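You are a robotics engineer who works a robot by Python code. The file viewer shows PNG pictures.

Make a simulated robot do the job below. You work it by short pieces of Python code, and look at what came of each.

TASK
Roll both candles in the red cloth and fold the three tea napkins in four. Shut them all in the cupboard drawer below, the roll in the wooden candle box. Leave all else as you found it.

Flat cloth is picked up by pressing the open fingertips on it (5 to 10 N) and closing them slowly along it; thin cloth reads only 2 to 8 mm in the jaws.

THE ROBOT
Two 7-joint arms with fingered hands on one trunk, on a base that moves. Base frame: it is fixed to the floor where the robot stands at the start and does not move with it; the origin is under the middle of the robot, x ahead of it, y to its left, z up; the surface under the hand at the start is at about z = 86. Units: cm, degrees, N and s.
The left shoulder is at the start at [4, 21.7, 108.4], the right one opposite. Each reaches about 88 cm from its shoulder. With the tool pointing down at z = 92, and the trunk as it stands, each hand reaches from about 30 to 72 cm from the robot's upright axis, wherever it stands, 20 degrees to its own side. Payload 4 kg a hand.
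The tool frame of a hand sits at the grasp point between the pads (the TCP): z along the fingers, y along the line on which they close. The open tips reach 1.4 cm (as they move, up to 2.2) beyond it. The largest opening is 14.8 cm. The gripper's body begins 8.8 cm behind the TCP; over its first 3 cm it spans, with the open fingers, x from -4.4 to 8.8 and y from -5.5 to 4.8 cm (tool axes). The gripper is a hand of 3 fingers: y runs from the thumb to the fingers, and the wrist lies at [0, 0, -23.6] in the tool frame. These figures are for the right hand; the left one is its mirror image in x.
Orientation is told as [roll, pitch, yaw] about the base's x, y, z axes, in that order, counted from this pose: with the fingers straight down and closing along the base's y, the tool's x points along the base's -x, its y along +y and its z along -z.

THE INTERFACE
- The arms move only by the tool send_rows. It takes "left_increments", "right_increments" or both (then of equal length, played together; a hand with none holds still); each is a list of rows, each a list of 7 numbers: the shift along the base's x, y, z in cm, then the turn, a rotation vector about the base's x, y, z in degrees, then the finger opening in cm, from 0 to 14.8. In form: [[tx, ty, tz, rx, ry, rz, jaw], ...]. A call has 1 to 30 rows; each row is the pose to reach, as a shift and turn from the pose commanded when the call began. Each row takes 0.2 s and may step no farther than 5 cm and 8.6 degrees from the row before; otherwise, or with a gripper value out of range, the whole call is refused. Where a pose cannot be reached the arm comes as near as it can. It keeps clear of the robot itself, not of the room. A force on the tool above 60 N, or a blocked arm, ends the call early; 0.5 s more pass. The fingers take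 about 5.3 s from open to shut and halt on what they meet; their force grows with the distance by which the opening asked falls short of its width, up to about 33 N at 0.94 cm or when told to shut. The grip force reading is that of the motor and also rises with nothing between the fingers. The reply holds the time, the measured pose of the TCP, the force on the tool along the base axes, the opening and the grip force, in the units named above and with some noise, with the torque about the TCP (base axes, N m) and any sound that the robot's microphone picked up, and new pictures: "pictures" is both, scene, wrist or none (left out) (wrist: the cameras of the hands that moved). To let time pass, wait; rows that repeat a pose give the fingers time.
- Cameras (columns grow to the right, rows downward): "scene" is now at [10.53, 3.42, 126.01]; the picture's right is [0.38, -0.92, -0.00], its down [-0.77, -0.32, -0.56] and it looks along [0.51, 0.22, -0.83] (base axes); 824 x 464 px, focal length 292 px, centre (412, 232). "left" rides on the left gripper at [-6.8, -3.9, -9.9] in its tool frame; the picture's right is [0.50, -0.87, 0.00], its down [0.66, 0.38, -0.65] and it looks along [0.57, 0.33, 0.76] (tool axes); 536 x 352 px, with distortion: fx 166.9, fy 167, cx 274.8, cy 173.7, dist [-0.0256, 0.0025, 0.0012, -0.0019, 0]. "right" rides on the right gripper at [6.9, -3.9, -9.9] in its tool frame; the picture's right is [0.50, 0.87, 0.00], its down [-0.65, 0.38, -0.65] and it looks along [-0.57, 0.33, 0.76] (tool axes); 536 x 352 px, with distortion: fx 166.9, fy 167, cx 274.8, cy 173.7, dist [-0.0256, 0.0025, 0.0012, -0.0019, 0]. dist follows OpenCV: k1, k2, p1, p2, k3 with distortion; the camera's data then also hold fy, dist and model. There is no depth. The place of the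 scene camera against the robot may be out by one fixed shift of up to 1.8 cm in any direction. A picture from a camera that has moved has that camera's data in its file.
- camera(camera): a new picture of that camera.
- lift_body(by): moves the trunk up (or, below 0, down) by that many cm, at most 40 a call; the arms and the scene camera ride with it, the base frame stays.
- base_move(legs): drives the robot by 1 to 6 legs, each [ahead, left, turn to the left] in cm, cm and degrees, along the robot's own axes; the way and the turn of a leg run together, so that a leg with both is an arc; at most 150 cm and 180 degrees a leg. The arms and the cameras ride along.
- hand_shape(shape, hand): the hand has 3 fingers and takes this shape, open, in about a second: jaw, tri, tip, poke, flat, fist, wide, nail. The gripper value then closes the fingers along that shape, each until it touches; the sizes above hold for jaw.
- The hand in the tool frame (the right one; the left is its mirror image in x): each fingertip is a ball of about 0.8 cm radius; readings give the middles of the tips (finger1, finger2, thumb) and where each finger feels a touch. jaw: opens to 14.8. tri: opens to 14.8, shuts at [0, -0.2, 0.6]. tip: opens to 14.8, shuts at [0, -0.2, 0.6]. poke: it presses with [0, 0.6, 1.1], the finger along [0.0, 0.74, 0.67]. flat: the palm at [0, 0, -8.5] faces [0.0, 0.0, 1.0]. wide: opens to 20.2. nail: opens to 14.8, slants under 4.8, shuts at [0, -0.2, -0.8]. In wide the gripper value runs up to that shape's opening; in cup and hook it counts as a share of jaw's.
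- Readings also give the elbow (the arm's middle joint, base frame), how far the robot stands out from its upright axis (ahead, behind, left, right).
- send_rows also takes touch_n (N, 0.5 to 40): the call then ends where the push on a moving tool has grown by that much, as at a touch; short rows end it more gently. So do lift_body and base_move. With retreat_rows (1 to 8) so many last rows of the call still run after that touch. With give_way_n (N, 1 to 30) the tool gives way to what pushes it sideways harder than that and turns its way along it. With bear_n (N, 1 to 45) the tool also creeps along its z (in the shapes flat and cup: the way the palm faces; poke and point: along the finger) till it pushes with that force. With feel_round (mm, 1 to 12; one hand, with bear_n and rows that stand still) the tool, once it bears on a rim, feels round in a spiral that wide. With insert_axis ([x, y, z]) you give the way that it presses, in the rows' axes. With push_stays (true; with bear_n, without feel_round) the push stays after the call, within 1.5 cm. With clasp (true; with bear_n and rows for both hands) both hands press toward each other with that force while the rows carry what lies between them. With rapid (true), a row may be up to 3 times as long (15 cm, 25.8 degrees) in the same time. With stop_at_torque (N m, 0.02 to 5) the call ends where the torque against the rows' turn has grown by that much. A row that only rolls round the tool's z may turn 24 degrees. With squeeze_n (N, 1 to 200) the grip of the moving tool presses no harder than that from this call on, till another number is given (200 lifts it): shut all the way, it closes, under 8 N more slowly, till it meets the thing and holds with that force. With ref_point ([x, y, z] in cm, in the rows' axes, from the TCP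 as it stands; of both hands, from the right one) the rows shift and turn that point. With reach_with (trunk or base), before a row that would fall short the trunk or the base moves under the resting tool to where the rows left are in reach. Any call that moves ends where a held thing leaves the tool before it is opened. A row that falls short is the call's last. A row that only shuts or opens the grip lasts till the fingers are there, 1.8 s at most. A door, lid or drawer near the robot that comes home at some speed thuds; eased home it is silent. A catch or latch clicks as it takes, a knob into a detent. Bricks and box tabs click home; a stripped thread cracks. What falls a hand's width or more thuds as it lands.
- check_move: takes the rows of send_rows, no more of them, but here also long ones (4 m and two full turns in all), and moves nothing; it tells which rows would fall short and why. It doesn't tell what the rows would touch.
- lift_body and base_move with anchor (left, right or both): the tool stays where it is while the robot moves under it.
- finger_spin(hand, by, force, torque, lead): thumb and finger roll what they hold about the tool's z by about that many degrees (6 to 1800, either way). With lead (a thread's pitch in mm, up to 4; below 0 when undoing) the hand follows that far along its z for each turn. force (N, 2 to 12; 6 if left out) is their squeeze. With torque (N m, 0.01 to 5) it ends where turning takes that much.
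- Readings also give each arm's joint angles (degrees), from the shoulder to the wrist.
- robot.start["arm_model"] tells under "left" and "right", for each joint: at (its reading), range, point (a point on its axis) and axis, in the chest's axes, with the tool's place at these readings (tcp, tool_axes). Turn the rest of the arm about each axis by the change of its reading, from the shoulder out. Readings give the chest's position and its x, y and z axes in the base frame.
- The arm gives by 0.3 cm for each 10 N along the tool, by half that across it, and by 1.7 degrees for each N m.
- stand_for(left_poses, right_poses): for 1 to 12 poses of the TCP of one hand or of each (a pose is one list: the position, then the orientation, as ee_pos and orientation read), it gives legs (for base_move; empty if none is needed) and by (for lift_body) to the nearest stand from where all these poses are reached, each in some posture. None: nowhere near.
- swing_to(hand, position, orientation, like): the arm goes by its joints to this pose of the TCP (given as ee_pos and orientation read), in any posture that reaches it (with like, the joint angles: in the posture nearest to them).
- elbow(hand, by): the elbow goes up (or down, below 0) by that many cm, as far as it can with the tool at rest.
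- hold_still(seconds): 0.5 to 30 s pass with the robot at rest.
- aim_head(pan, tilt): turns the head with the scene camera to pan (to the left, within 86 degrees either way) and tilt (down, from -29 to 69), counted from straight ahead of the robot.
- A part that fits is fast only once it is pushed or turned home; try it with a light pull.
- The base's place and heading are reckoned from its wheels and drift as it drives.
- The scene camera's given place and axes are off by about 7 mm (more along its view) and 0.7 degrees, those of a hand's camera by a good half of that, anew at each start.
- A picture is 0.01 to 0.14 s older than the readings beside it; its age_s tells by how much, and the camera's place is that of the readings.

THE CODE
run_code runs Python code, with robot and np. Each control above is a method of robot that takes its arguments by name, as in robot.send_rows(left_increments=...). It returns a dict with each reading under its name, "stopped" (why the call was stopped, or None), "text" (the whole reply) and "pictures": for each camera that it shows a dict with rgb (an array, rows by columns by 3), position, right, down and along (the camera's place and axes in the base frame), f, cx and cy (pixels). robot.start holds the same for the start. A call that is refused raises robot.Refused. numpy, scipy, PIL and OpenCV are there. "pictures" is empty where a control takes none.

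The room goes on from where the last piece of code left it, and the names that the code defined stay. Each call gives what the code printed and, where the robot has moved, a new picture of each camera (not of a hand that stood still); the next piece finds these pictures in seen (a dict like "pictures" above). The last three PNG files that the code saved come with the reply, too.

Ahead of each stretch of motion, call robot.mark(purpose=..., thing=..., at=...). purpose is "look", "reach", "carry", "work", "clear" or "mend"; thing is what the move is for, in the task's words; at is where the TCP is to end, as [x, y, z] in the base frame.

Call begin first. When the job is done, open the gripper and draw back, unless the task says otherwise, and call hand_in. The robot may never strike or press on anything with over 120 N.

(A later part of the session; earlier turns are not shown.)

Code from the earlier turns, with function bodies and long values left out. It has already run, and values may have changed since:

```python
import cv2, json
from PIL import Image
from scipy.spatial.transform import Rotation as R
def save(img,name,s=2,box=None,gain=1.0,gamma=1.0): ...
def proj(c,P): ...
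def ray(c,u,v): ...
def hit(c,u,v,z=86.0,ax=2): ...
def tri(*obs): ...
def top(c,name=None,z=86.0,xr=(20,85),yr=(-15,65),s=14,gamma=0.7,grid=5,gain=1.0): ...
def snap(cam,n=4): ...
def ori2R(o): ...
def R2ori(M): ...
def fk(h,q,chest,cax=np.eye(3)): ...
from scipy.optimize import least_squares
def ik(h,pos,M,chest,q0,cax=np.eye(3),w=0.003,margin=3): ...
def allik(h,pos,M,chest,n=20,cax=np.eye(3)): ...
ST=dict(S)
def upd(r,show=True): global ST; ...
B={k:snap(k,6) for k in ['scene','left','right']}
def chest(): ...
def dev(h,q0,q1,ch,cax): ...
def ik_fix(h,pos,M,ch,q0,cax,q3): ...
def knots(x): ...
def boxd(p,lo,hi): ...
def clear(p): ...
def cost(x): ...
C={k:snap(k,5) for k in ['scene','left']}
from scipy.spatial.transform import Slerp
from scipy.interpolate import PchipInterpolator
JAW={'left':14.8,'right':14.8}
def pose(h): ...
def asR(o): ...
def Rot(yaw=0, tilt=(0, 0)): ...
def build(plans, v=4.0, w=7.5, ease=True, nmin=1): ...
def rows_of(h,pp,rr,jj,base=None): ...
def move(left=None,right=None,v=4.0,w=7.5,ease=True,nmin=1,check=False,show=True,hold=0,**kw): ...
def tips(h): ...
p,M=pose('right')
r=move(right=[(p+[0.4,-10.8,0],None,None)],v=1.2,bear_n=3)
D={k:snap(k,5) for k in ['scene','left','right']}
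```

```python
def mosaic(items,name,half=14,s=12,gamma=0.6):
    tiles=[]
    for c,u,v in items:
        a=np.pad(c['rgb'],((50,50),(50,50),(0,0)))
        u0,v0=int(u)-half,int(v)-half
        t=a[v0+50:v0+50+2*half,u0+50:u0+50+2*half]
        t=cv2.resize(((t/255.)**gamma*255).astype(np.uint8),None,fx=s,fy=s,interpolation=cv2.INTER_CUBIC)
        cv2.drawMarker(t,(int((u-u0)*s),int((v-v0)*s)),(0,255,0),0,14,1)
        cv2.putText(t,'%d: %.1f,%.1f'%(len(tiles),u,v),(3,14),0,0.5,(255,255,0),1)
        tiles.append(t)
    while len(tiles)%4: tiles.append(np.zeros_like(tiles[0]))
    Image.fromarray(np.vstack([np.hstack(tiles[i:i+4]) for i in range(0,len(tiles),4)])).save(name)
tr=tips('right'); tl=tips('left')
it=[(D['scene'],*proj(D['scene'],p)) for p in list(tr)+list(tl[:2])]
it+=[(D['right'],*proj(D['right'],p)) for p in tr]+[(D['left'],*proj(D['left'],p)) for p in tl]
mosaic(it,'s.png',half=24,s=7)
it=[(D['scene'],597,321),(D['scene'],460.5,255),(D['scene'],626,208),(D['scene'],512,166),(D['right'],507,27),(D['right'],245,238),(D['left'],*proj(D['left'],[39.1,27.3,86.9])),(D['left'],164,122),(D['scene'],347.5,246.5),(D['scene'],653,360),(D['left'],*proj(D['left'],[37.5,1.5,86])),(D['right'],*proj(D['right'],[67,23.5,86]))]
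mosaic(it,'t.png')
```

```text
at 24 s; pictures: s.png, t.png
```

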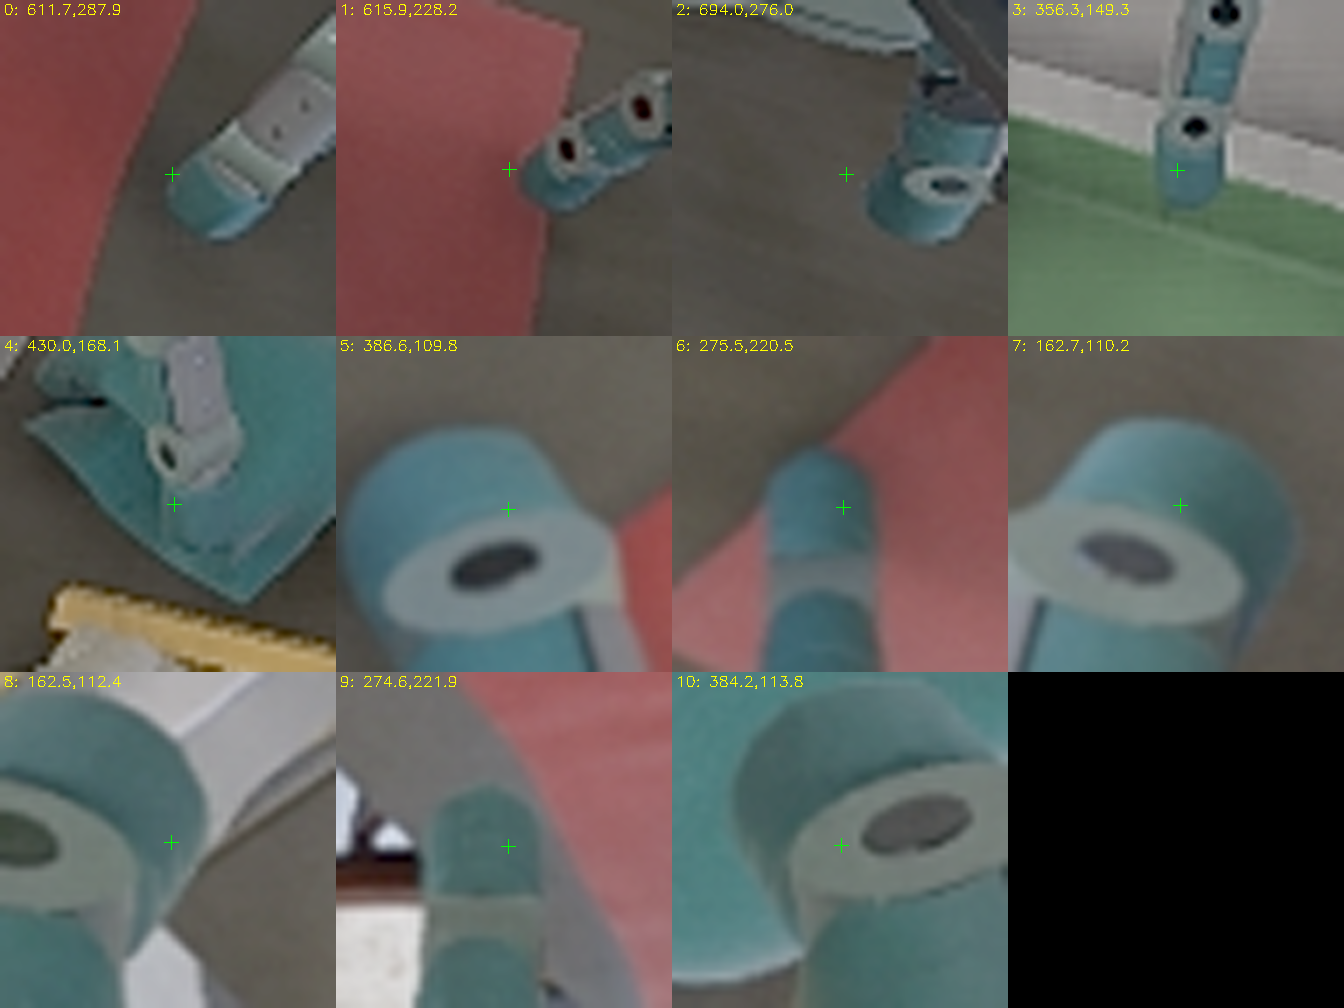

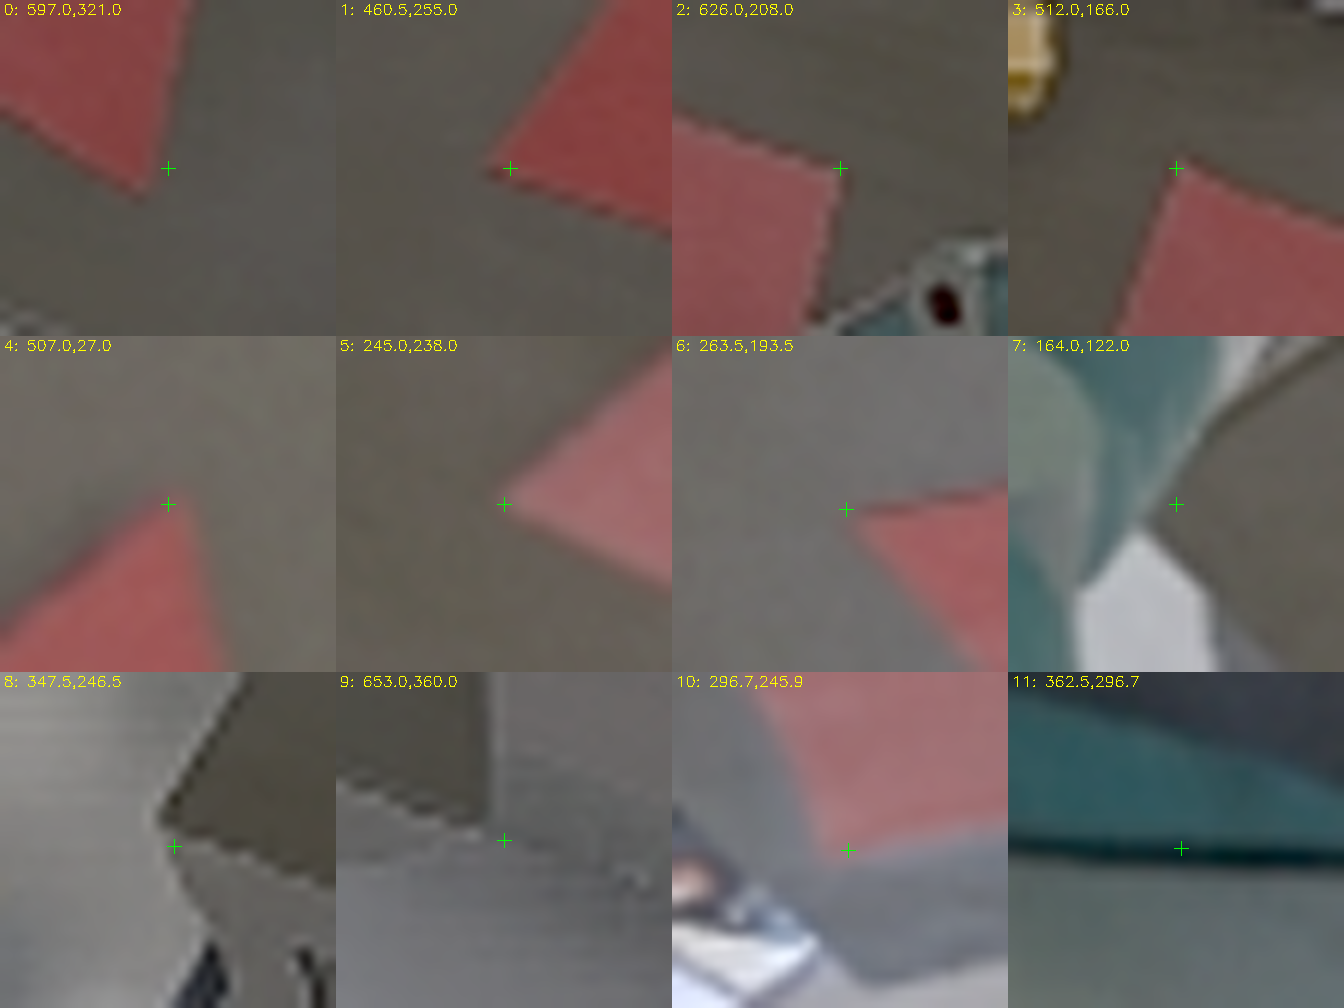

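```python
CAL={k:np.zeros(6) for k in ['scene','left','right']}
def fix(c,k,cal=None):
    x=(CAL if cal is None else cal)[k]; M=np.stack([c['right'],c['down'],c['along']],1); d=dict(c)
    d['position']=c['position']+M@x[:3]; M2=M@R.from_rotvec(x[3:],degrees=True).as_matrix()
    d['right'],d['down'],d['along']=M2.T; return d
Bs=lambda X,Y:(B['scene'],'scene',340+X/5,110+Y/5)
Br=lambda X,Y:(B['right'],'right',X/3,Y/3)
Ds=lambda u,v:(D['scene'],'scene',u,v); Dr=lambda u,v:(D['right'],'right',u,v); Dl=lambda u,v:(D['left'],'left',u,v)
feat=[ (86.0,[Bs(1058,992),Br(961,166),(C['left'],'left',190+575/6,1418/6)]),(86.0,[Bs(1165,425),Br(739,556)]),(86.0,[Bs(620,278),Br(1004,638)]),(86.0,[Bs(393,730),Br(1282,401)]),
 (85.85,[Bs(36,682),Br(1447,442),Dl(161.3,123.3),Ds(346.2,244.3)]),(85.85,[Bs(1527,385),Br(527,572)]),
 (86.0,[Ds(595.1,323.8),Dr(508.3,25.5),Dl(294.9,247.5)]),(86.0,[Ds(458.3,255.4),Dl(264,193.9)]),(86.0,[Ds(626.6,208.3),Dr(244.7,238)]),
 (None,[(C['left'],'left',190+917/6,131/6),(C['scene'],'scene',360+441/9,120+331/9)]),(None,[(C['left'],'left',190+81/6,641/6),(C['scene'],'scene',360+98/9,120+873/9)])]
known=[(tr[0],Ds(617.1,291.6)),(tr[1],Ds(622.5,229.8)),(tr[2],Ds(703.4,279.7)),(tl[0],Ds(358.2,150.7)),(tl[1],Ds(434.4,170.4)),(tr[1],Dr(272.2,219.5)),(tl[1],Dl(271.3,221))]
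known[-1]=(tl[1] if np.linalg.norm(proj(D['left'],tl[1])-[271,221])<9 else tl[0],known[-1][1])
def unpack(x): return {k:x[6*i:6*i+6] for i,k in enumerate(['scene','left','right'])},x[18:].reshape(-1,3)
def ba(x):
    cal,P=unpack(x); res=[]
    for p,(z,obs) in zip(P,feat):
        if z: res.append((p[2]-z)/0.12)
        for c,k,u,v in obs: res+=list((proj(fix(c,k,cal),p)-[u,v])/0.6)
    for p,(c,k,u,v) in known: res+=list((proj(fix(c,k,cal),p)-[u,v])/1.2)
    for k,(a,b) in dict(scene=(1.0,0.7),left=(0.3,0.4),right=(0.3,0.4)).items(): res+=list(cal[k][:3]/a)+list(cal[k][3:]/b)
    return np.array(res)
x0=np.r_[np.zeros(18),np.concatenate([hit(o[0][0],o[0][2],o[0][3],86) for z,o in feat])]
sol=least_squares(ba,x0,loss='soft_l1'); CAL,P=unpack(sol.x)
print({k:v.round(2) for k,v in CAL.items()}); print(P.round(1)); print(np.abs(sol.fun).max().round(1),sol.fun.std().round(2))
_snap=snap
def snap(k,n=4): return fix(_snap(k,n),k)
for X in (B,C,D):
    for k in X: X[k]=fix(X[k],k)
top(D['scene'],'s.png',z=86.9,xr=(30,78),yr=(-12,52),s=20)
top(D['left'],'t.png',z=86.9,xr=(40,60),yr=(18,48),s=36,grid=2)
save(D['left'],'l.png',14,box=(270,90,360,200),gamma=0.7)
```

```text
{'scene': array([-0.16, -0.82,  0.62, -0.45, -0.52, -0.12]), 'left': array([ 0.42,  0.13, -0.06, -0.02, -0.28,  0.21]), 'right': array([ 0.15,  0.08, -0.7 ,  0.39,  0.19,  0.4 ])}
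[[36.4  7.6 86. ]
 [64.6  8.8 86. ]
 [62.3 33.9 86.1]
 [35.5 32.8 86. ]
 [31.3 46.5 85.7]
 [74.5 -5.4 85.9]
 [36.7  0.7 86. ]
 [38.7 25.9 86. ]
 [65.1 -1.8 86. ]
 [58.9 47.  85.8]
 [39.  45.8 85.9]]
2.3 0.58
at 24 s; pictures: s.png, t.png, l.png
```

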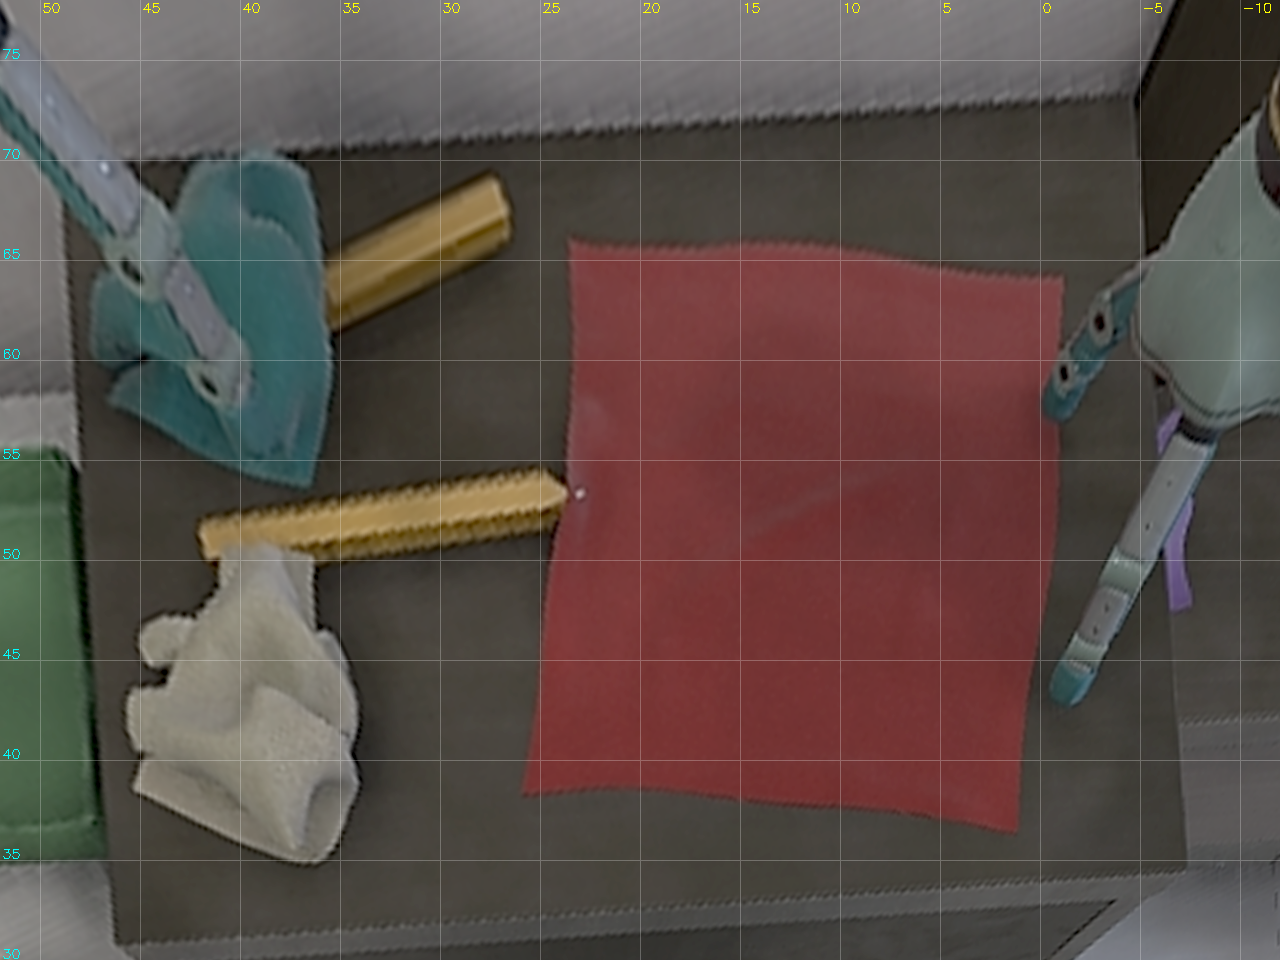

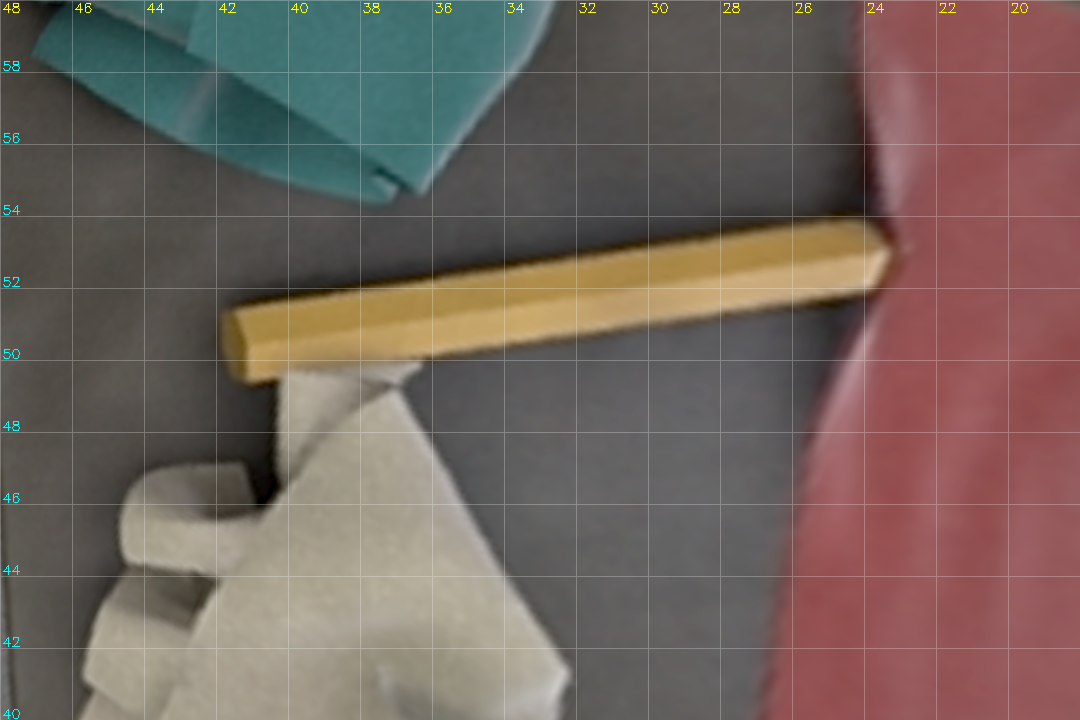

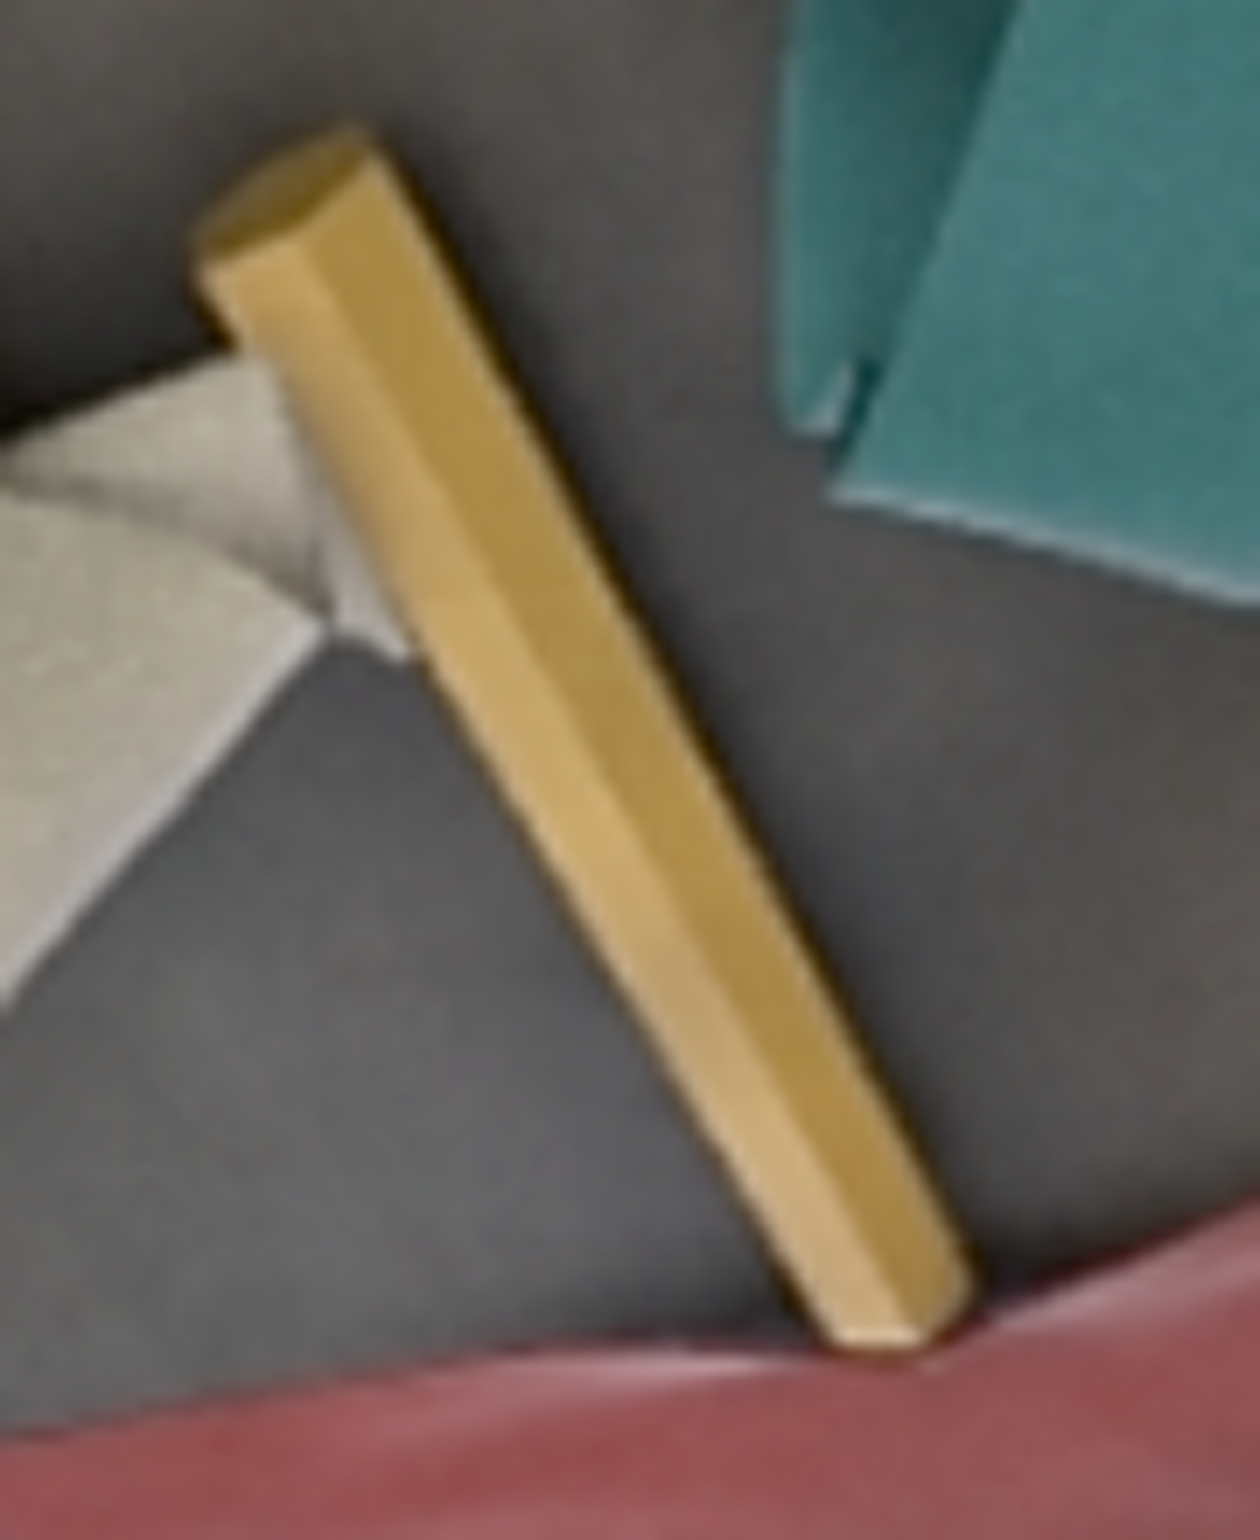

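```python
ZT=85.87
robot.mark(purpose='reach',thing='first candle',at=[51.3,31.7,87.5])
ML=Rot(98.5); 
move(left=[([49.5,36,98],ML,9.0),([51.3,31.7,91.5],ML,5.4)],right=[([50,-6,95],Rot(35,(-3,0)),10),([43,-7,97],Rot(85),5.4)],hold=2)
print(ST['left_fingertips'],ST['right_fingertips'])
E=snap('left',2); top(E,'t.png',z=86.9,xr=(42,60),yr=(20,44),s=36,grid=2)
```

```text
t=29.1 stop=None
  l p=[51.32, 31.74, 91.47] o=[0.2, 0.0, 98.5] F=[0.1, -0.4, -0.1] w=5.35 g=0.1 q=[74, 25, -70, 92, 122, -129, -65]
  r p=[43.02, -6.95, 97.02] o=[0.1, 0.0, 84.9] F=[0.1, 0.2, -0.1] w=5.28 g=0.1 q=[106, 54, -106, 120, -113, 100, 42]
   ["left joints allow a turn about the tool's z of: [120.0, -280.0]", "right joints allow a turn about the tool's z of: [160.0, -220.0]"]
[[-2.92, 1.71, 0.63], [3.0, 1.72, 0.58], [-0.05, -3.48, 0.65]] [[3.03, 1.85, 0.65], [-3.06, 1.7, 0.5], [0.03, -3.49, 0.6]]
at 29 s; pictures: scene, right, left, t.png
```

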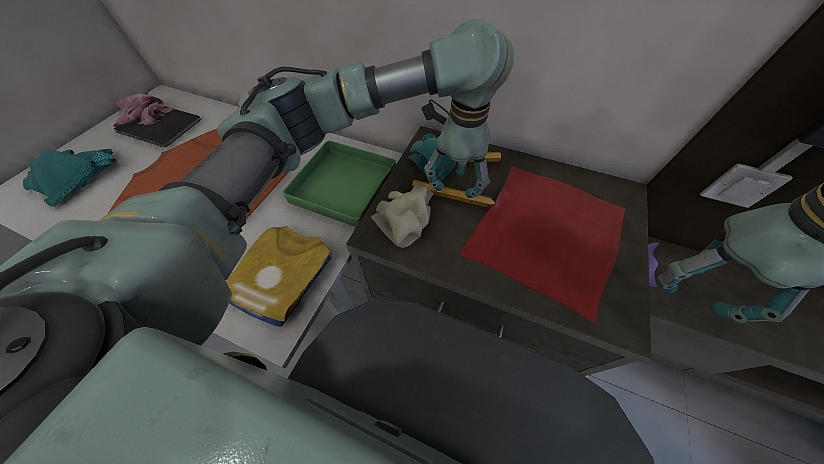

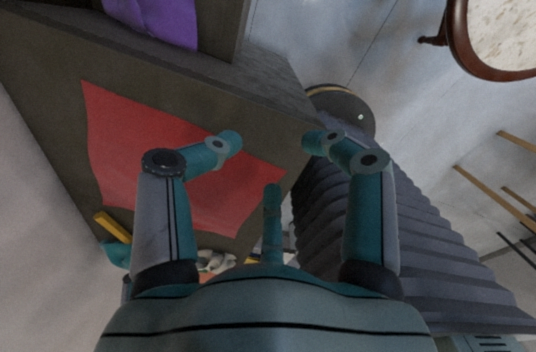

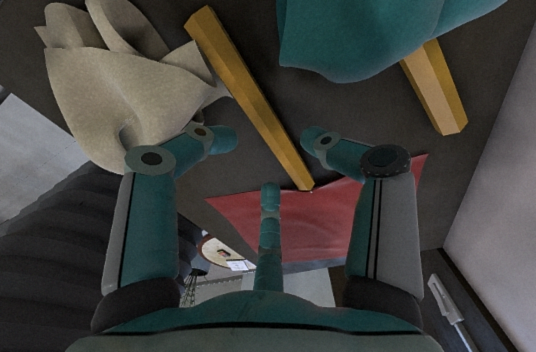

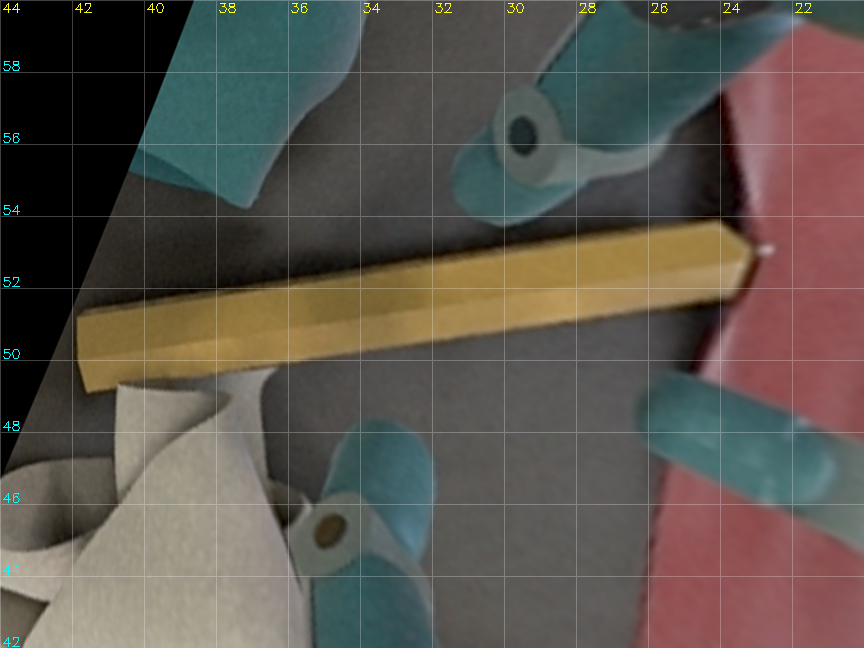

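```python
def tool_cam(c,h):
    p,M=pose(h); d=dict(c); d['position']=M.T@(c['position']-p)
    for k in ('right','down','along'): d[k]=M.T@c[k]
    return d
ct=tool_cam(E,'left')
for nm,(u,v) in dict(distal=(326.5,140),mid=(386,157)).items(): print(nm,hit(ct,u,v,-0.9,ax=0))
for nm,(u,v) in dict(distal=(395,111),mid=(406,155)).items(): print('open',nm,hit(ct,u,v,-0.9,ax=0))
save(E,'l.png',3,gamma=0.7)
G=snap('scene',4); save(G,'s.png',7,box=(640,180,824,350),gamma=0.6)
top(E,'t.png',z=86.9,xr=(56,74),yr=(20,44),s=36,grid=2)
```

```text
distal [-0.9  -4.51 -1.32]
mid [-0.9  -6.37 -4.38]
open distal [-0.9  -8.17 -1.54]
open mid [-0.9  -6.98 -4.67]
at 29 s; pictures: l.png, s.png, t.png
```

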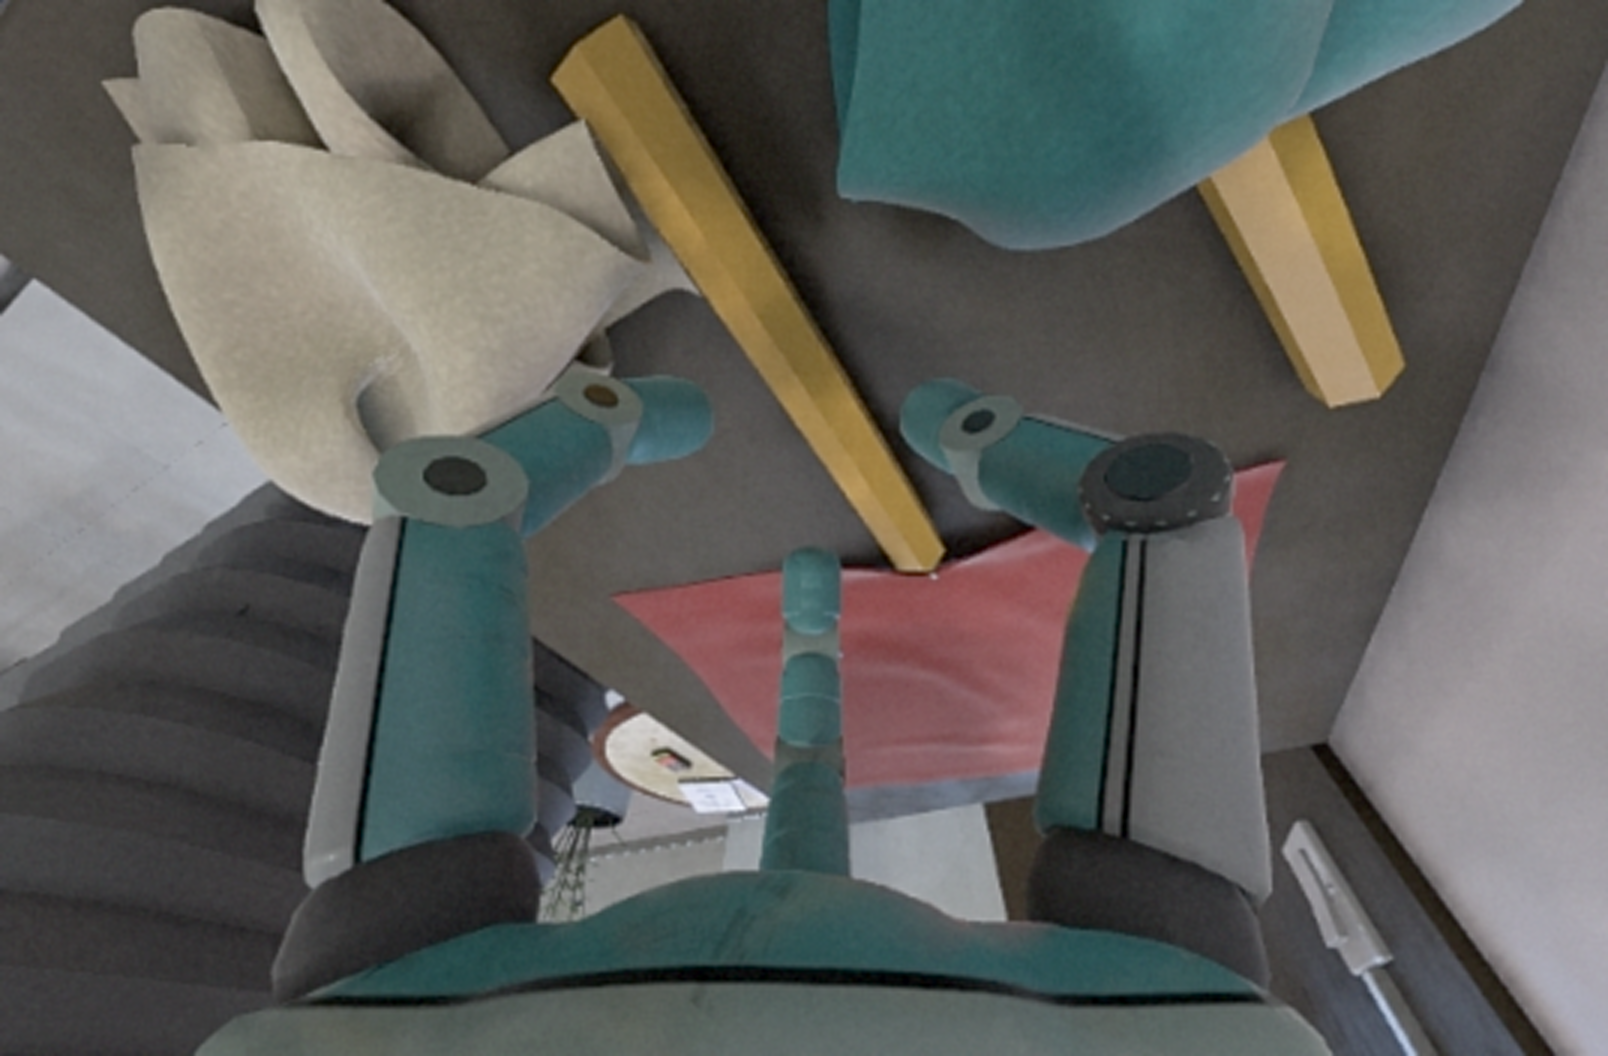

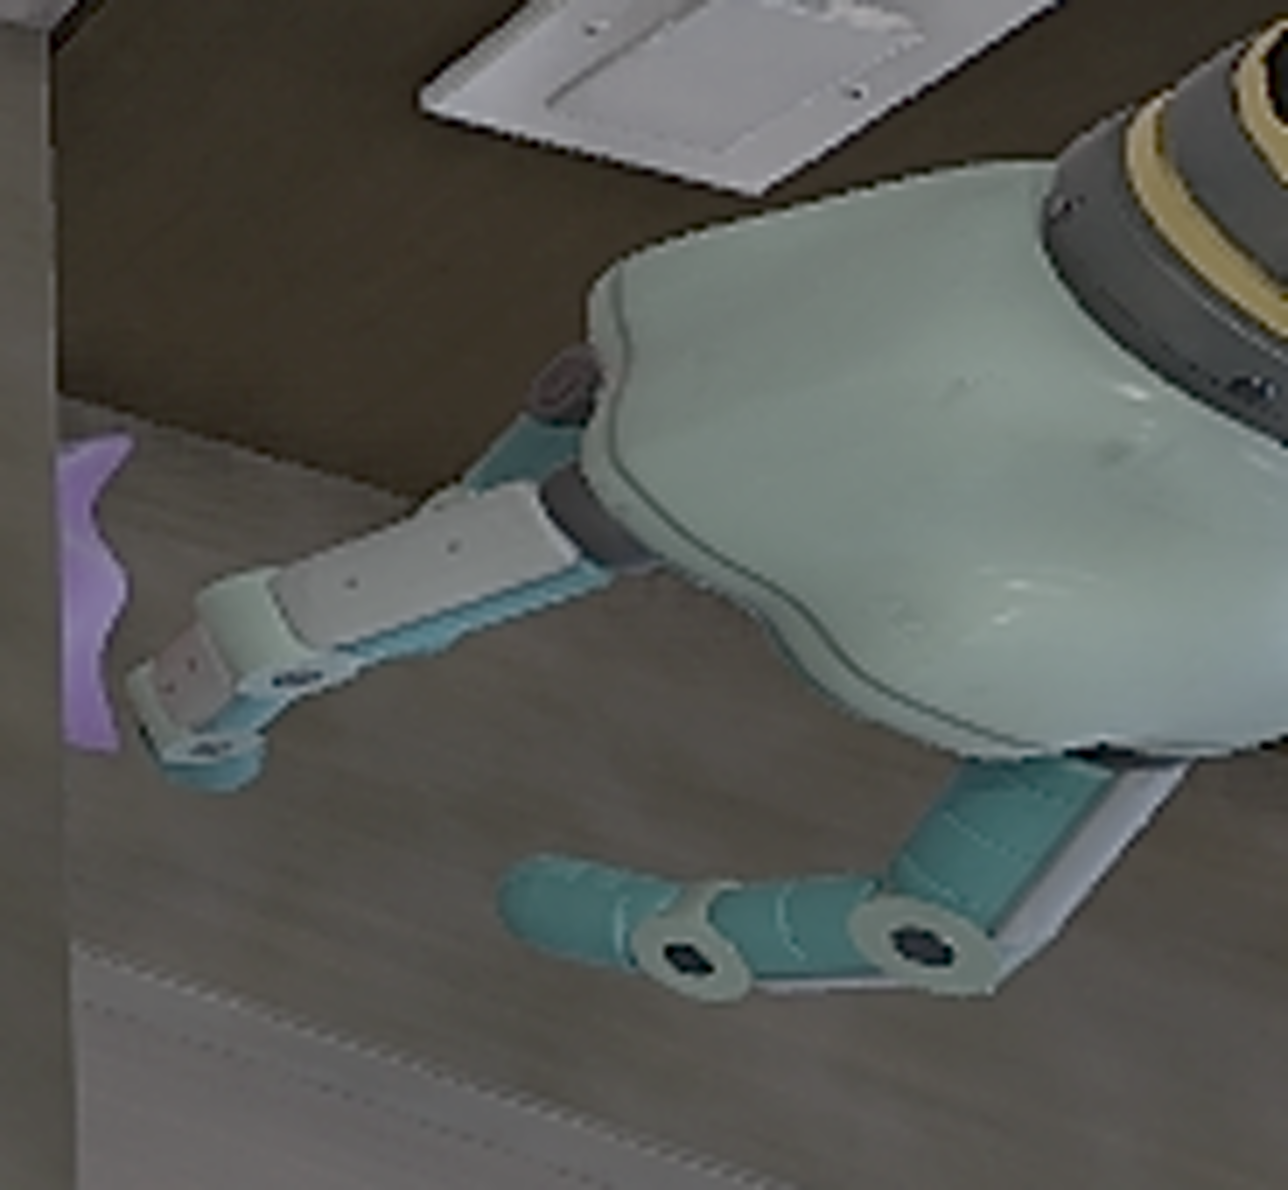

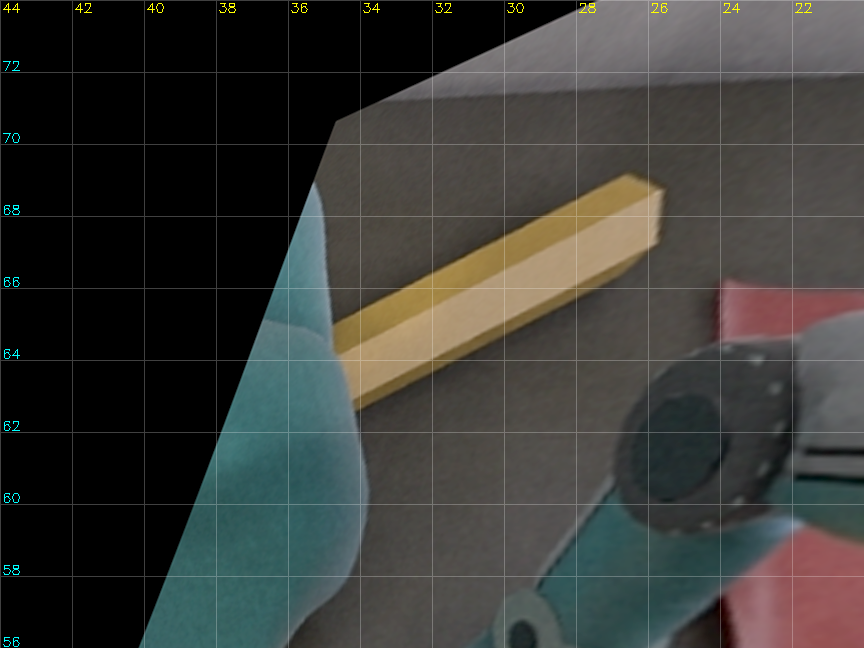

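```python
robot.mark(purpose='reach',thing='first candle',at=[51.2,31.6,87.45])
r=move(left=[([51.2,31.6,87.45],ML,5.0)],v=2.0)
def grip(hs,w=0.0,n=None,show=True,**kw):
    if isinstance(hs,str): hs=[hs]
    if n is None: n=2
    r=robot.send_rows(**{h+'_increments':[[0,0,0,0,0,0,w]]*n for h in hs},**kw)
    for h in hs: JAW[h]=w
    upd(r,show)
    extra=[l for l in r['text'].split('\n') if 'touch' in l or 'sound' in l or 'heard' in l]
    if extra and show: print('  ',extra)
    return r
r=grip('left',0,squeeze_n=10); print(r['text']); print(tips('left'))
```

```text
t=30.4 stop=None
  l p=[51.16, 31.56, 87.52] o=[-0.2, -0.1, 98.5] F=[0.4, -0.2, 2.2] w=5.06 g=0.1 q=[69, 24, -69, 91, 116, -126, -68]
  r p=[43.0, -7.01, 96.97] o=[0.1, 0.0, 84.9] F=[0.7, 0.3, -0.3] w=5.28 g=0.1 q=[106, 54, -106, 120, -113, 100, 42]
   ["left joints allow a turn about the tool's z of: [120.0, -280.0]"]
t=32.7 stop=None
  l p=[51.19, 31.59, 87.49] o=[-0.3, -0.2, 98.5] F=[0.3, 0.2, 0.8] w=2.64 g=9.9 q=[69, 24, -69, 91, 115, -126, -68]
  r p=[42.99, -7.01, 96.98] o=[0.1, 0.0, 84.9] F=[0.1, 0.0, -0.4] w=5.28 g=0.0 q=[106, 54, -106, 120, -113, 100, 42]
   ['left_touch: [[-0.9, 0.42, 0.36], [1.07, 0.35, 0.33], [-0.02, -1.92, 0.61]]']
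time_s: 32.7
left_ee_pos: [51.19, 31.59, 87.49]
left_orientation: [-0.3, -0.2, 98.5]
left_ft_force: [0.3, 0.2, 0.8]
left_mean force: [-0.11, 0.16, 2.39]
left_wrist_torque: [-0.01, 0.03, 0.02]
left_width: 2.64
left_gripper_force: 9.9
left_shape: jaw
left_fingertips: [[-0.83, 0.92, 0.39], [1.12, 0.79, 0.28], [-0.07, -2.47, 0.52]]
left_touch: [[-0.9, 0.42, 0.36], [1.07, 0.35, 0.33], [-0.02, -1.92, 0.61]]
left_joint angles: [69.6, 24.8, -69.6, 91.9, 115.9, -126.7, -68.5]
left_elbow: [33.7, 53.4, 106.7]
right_ee_pos: [42.99, -7.01, 96.98]
right_orientation: [0.1, 0.0, 84.9]
right_ft_force: [0.1, 0.0, -0.4]
right_mean force: [0.35, 0.2, -0.34]
right_wrist_torque: [0.03, 0.02, 0.0]
right_width: 5.28
right_gripper_force: 0.0
right_shape: jaw
right_fingertips: [[3.03, 1.85, 0.65], [-3.06, 1.7, 0.5], [0.03, -3.49, 0.6]]
right_joint angles: [106.8, 54.9, -106.0, 120.7, -113.9, 100.2, 42.0]
right_elbow: [29.3, -31.4, 123.7]
left joints allow a turn about the tool's z of: [120.0, -280.0]
trunk travel left (down, up): [-34.8, 15.8]
robot x, y, heading: [-0.54, 16.5, 3.5]
stands out: [59.0, 28.0, 42.0, 57.0]
chest position: [0.01, 16.61, 117.65]
chest axes: [[0.9979, 0.0649, -0.0045], [-0.0649, 0.9979, 0.0008], [0.0045, -0.0005, 1.0]]
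head pan, tilt: [22.6, 55.9]
[[50.16 32.28 87.1 ]
 [50.58 30.37 87.2 ]
 [53.62 32.03 86.98]]
at 33 s; pictures: scene, left
```

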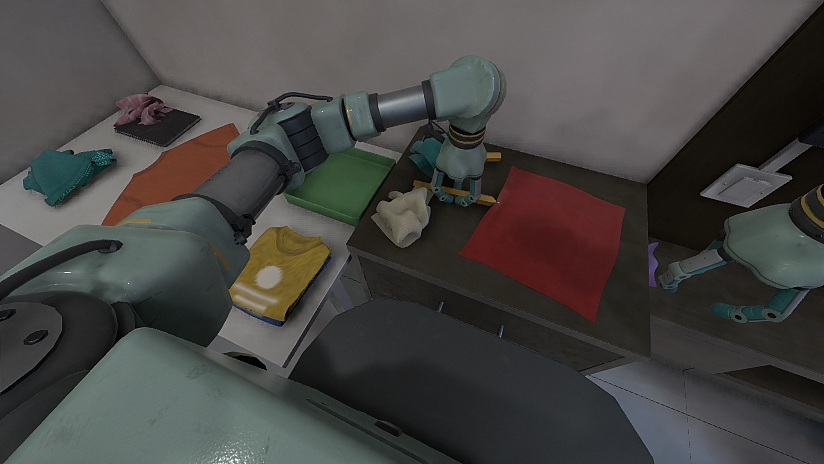

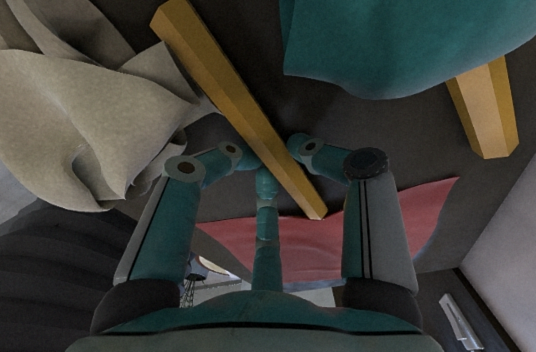

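```python
robot.mark(purpose='carry',thing='first candle',at=[48.45,11.85,87.8])
r=move(left=[([51.1,33.4,88.0],ML,None),([51.8,33,92],ML,None),([50,22,93.5],Rot(91),None),([48.45,11.85,90],Rot(85.3),None)],v=3.2)
print(ST['left_fingertips'])
E=snap('left',2); G=snap('scene',3); H=snap('right',2)
top(E,'t.png',z=89.5,xr=(35,65),yr=(-3,28),s=28,grid=2)
top(G,'s.png',z=86.1,xr=(30,78),yr=(-12,52),s=16)
```

```text
t=35.4 stop=None
  l p=[48.44, 11.86, 89.96] o=[0.4, 0.1, 85.3] F=[-0.7, -0.1, 0.1] w=2.62 g=9.9 q=[74, 0, -74, 80, 117, -127, -65]
  r p=[43.01, -7.03, 96.96] o=[0.1, 0.0, 84.9] F=[0.1, -0.2, 0.0] w=5.28 g=0.1 q=[106, 54, -106, 120, -113, 100, 42]
   ["left joints allow a turn about the tool's z of: [120.0, -290.0]"]
[[-0.84, 0.85, 0.41], [1.27, 0.78, 0.22], [-0.07, -2.47, 0.52]]
at 35 s; pictures: scene, left, t.png, s.png
```

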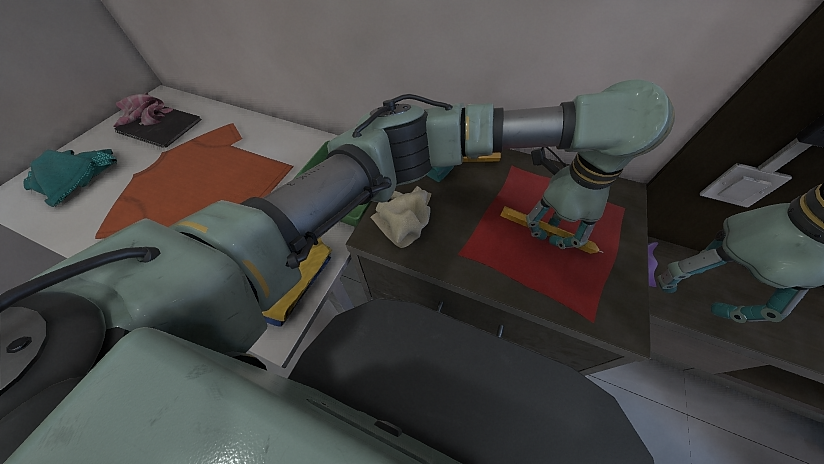

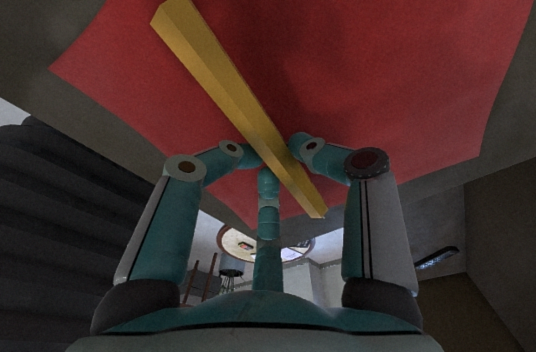

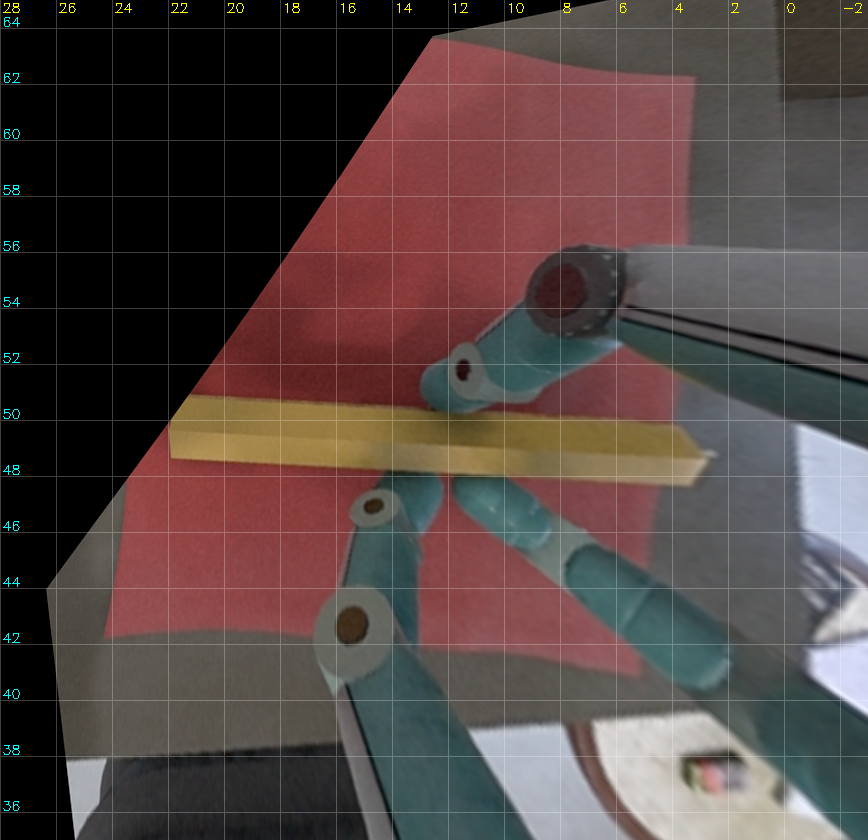

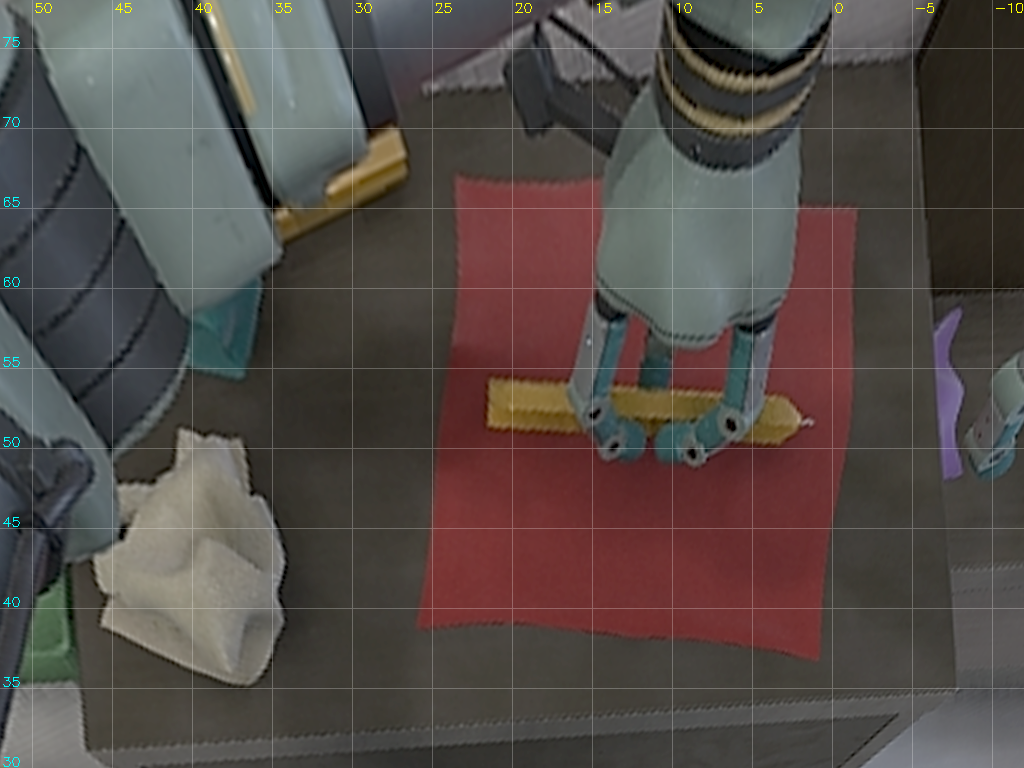

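```python
r=move(left=[([48.45,11.85,87.8],Rot(84.0),None)],v=1.2)
robot.mark(purpose='clear',thing='first candle',at=[49,13,93])
r=grip('left',5.0,n=1)
robot.mark(purpose='reach',thing='second candle',at=[64.7,30.6,87.7])
d2=np.array([-0.447,0.894]); M2=Rot(116.5,tuple(-4*d2))
print(M2[:,2])
r=move(left=[([48.6,12.2,92.5],None,None),([58,23,95],Rot(104,tuple(-4*d2)),None),([64.6,30.5,91.3],M2,5.0)],v=3.6)
E=snap('left',2); G=snap('scene',3)
top(E,'t.png',z=87.05,xr=(54,76),yr=(20,44),s=36,grid=2)
top(G,'s.png',z=87.1,xr=(30,78),yr=(-12,52),s=16)
```

```text
t=36.7 stop=None
  l p=[48.49, 11.8, 87.8] o=[-0.2, 0.1, 84.1] F=[0.4, -0.4, 0.0] w=2.59 g=9.6 q=[71, 0, -74, 80, 113, -126, -68]
  r p=[43.02, -7.03, 96.96] o=[0.1, 0.0, 84.9] F=[0.2, 0.3, -0.2] w=5.28 g=0.0 q=[106, 54, -106, 120, -113, 100, 42]
   ["left joints allow a turn about the tool's z of: [120.0, -290.0]"]
t=38.0 stop=None
  l p=[48.49, 11.81, 87.84] o=[-0.2, 0.0, 84.0] F=[0.2, -0.3, 0.7] w=5.06 g=0.0 q=[71, 0, -74, 80, 113, -126, -68]
  r p=[43.01, -7.03, 96.96] o=[0.1, 0.0, 84.9] F=[0.3, 0.1, -0.2] w=5.28 g=0.1 q=[106, 54, -106, 120, -113, 100, 42]
[ 0.06236234  0.03118117 -0.99756638]
t=41.1 stop=None
  l p=[64.63, 30.5, 91.28] o=[-4.3, -0.2, 116.4] F=[-0.2, -0.9, 0.6] w=5.09 g=0.0 q=[78, 7, -65, 48, 103, -119, -79]
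  r p=[43.01, -7.03, 96.96] o=[0.1, 0.0, 84.9] F=[0.5, 0.1, -0.4] w=5.28 g=0.0 q=[106, 54, -106, 120, -113, 100, 42]
   ["left joints allow a turn about the tool's z of: [90.0, -260.0]"]
at 41 s; pictures: scene, left, t.png, s.png
```

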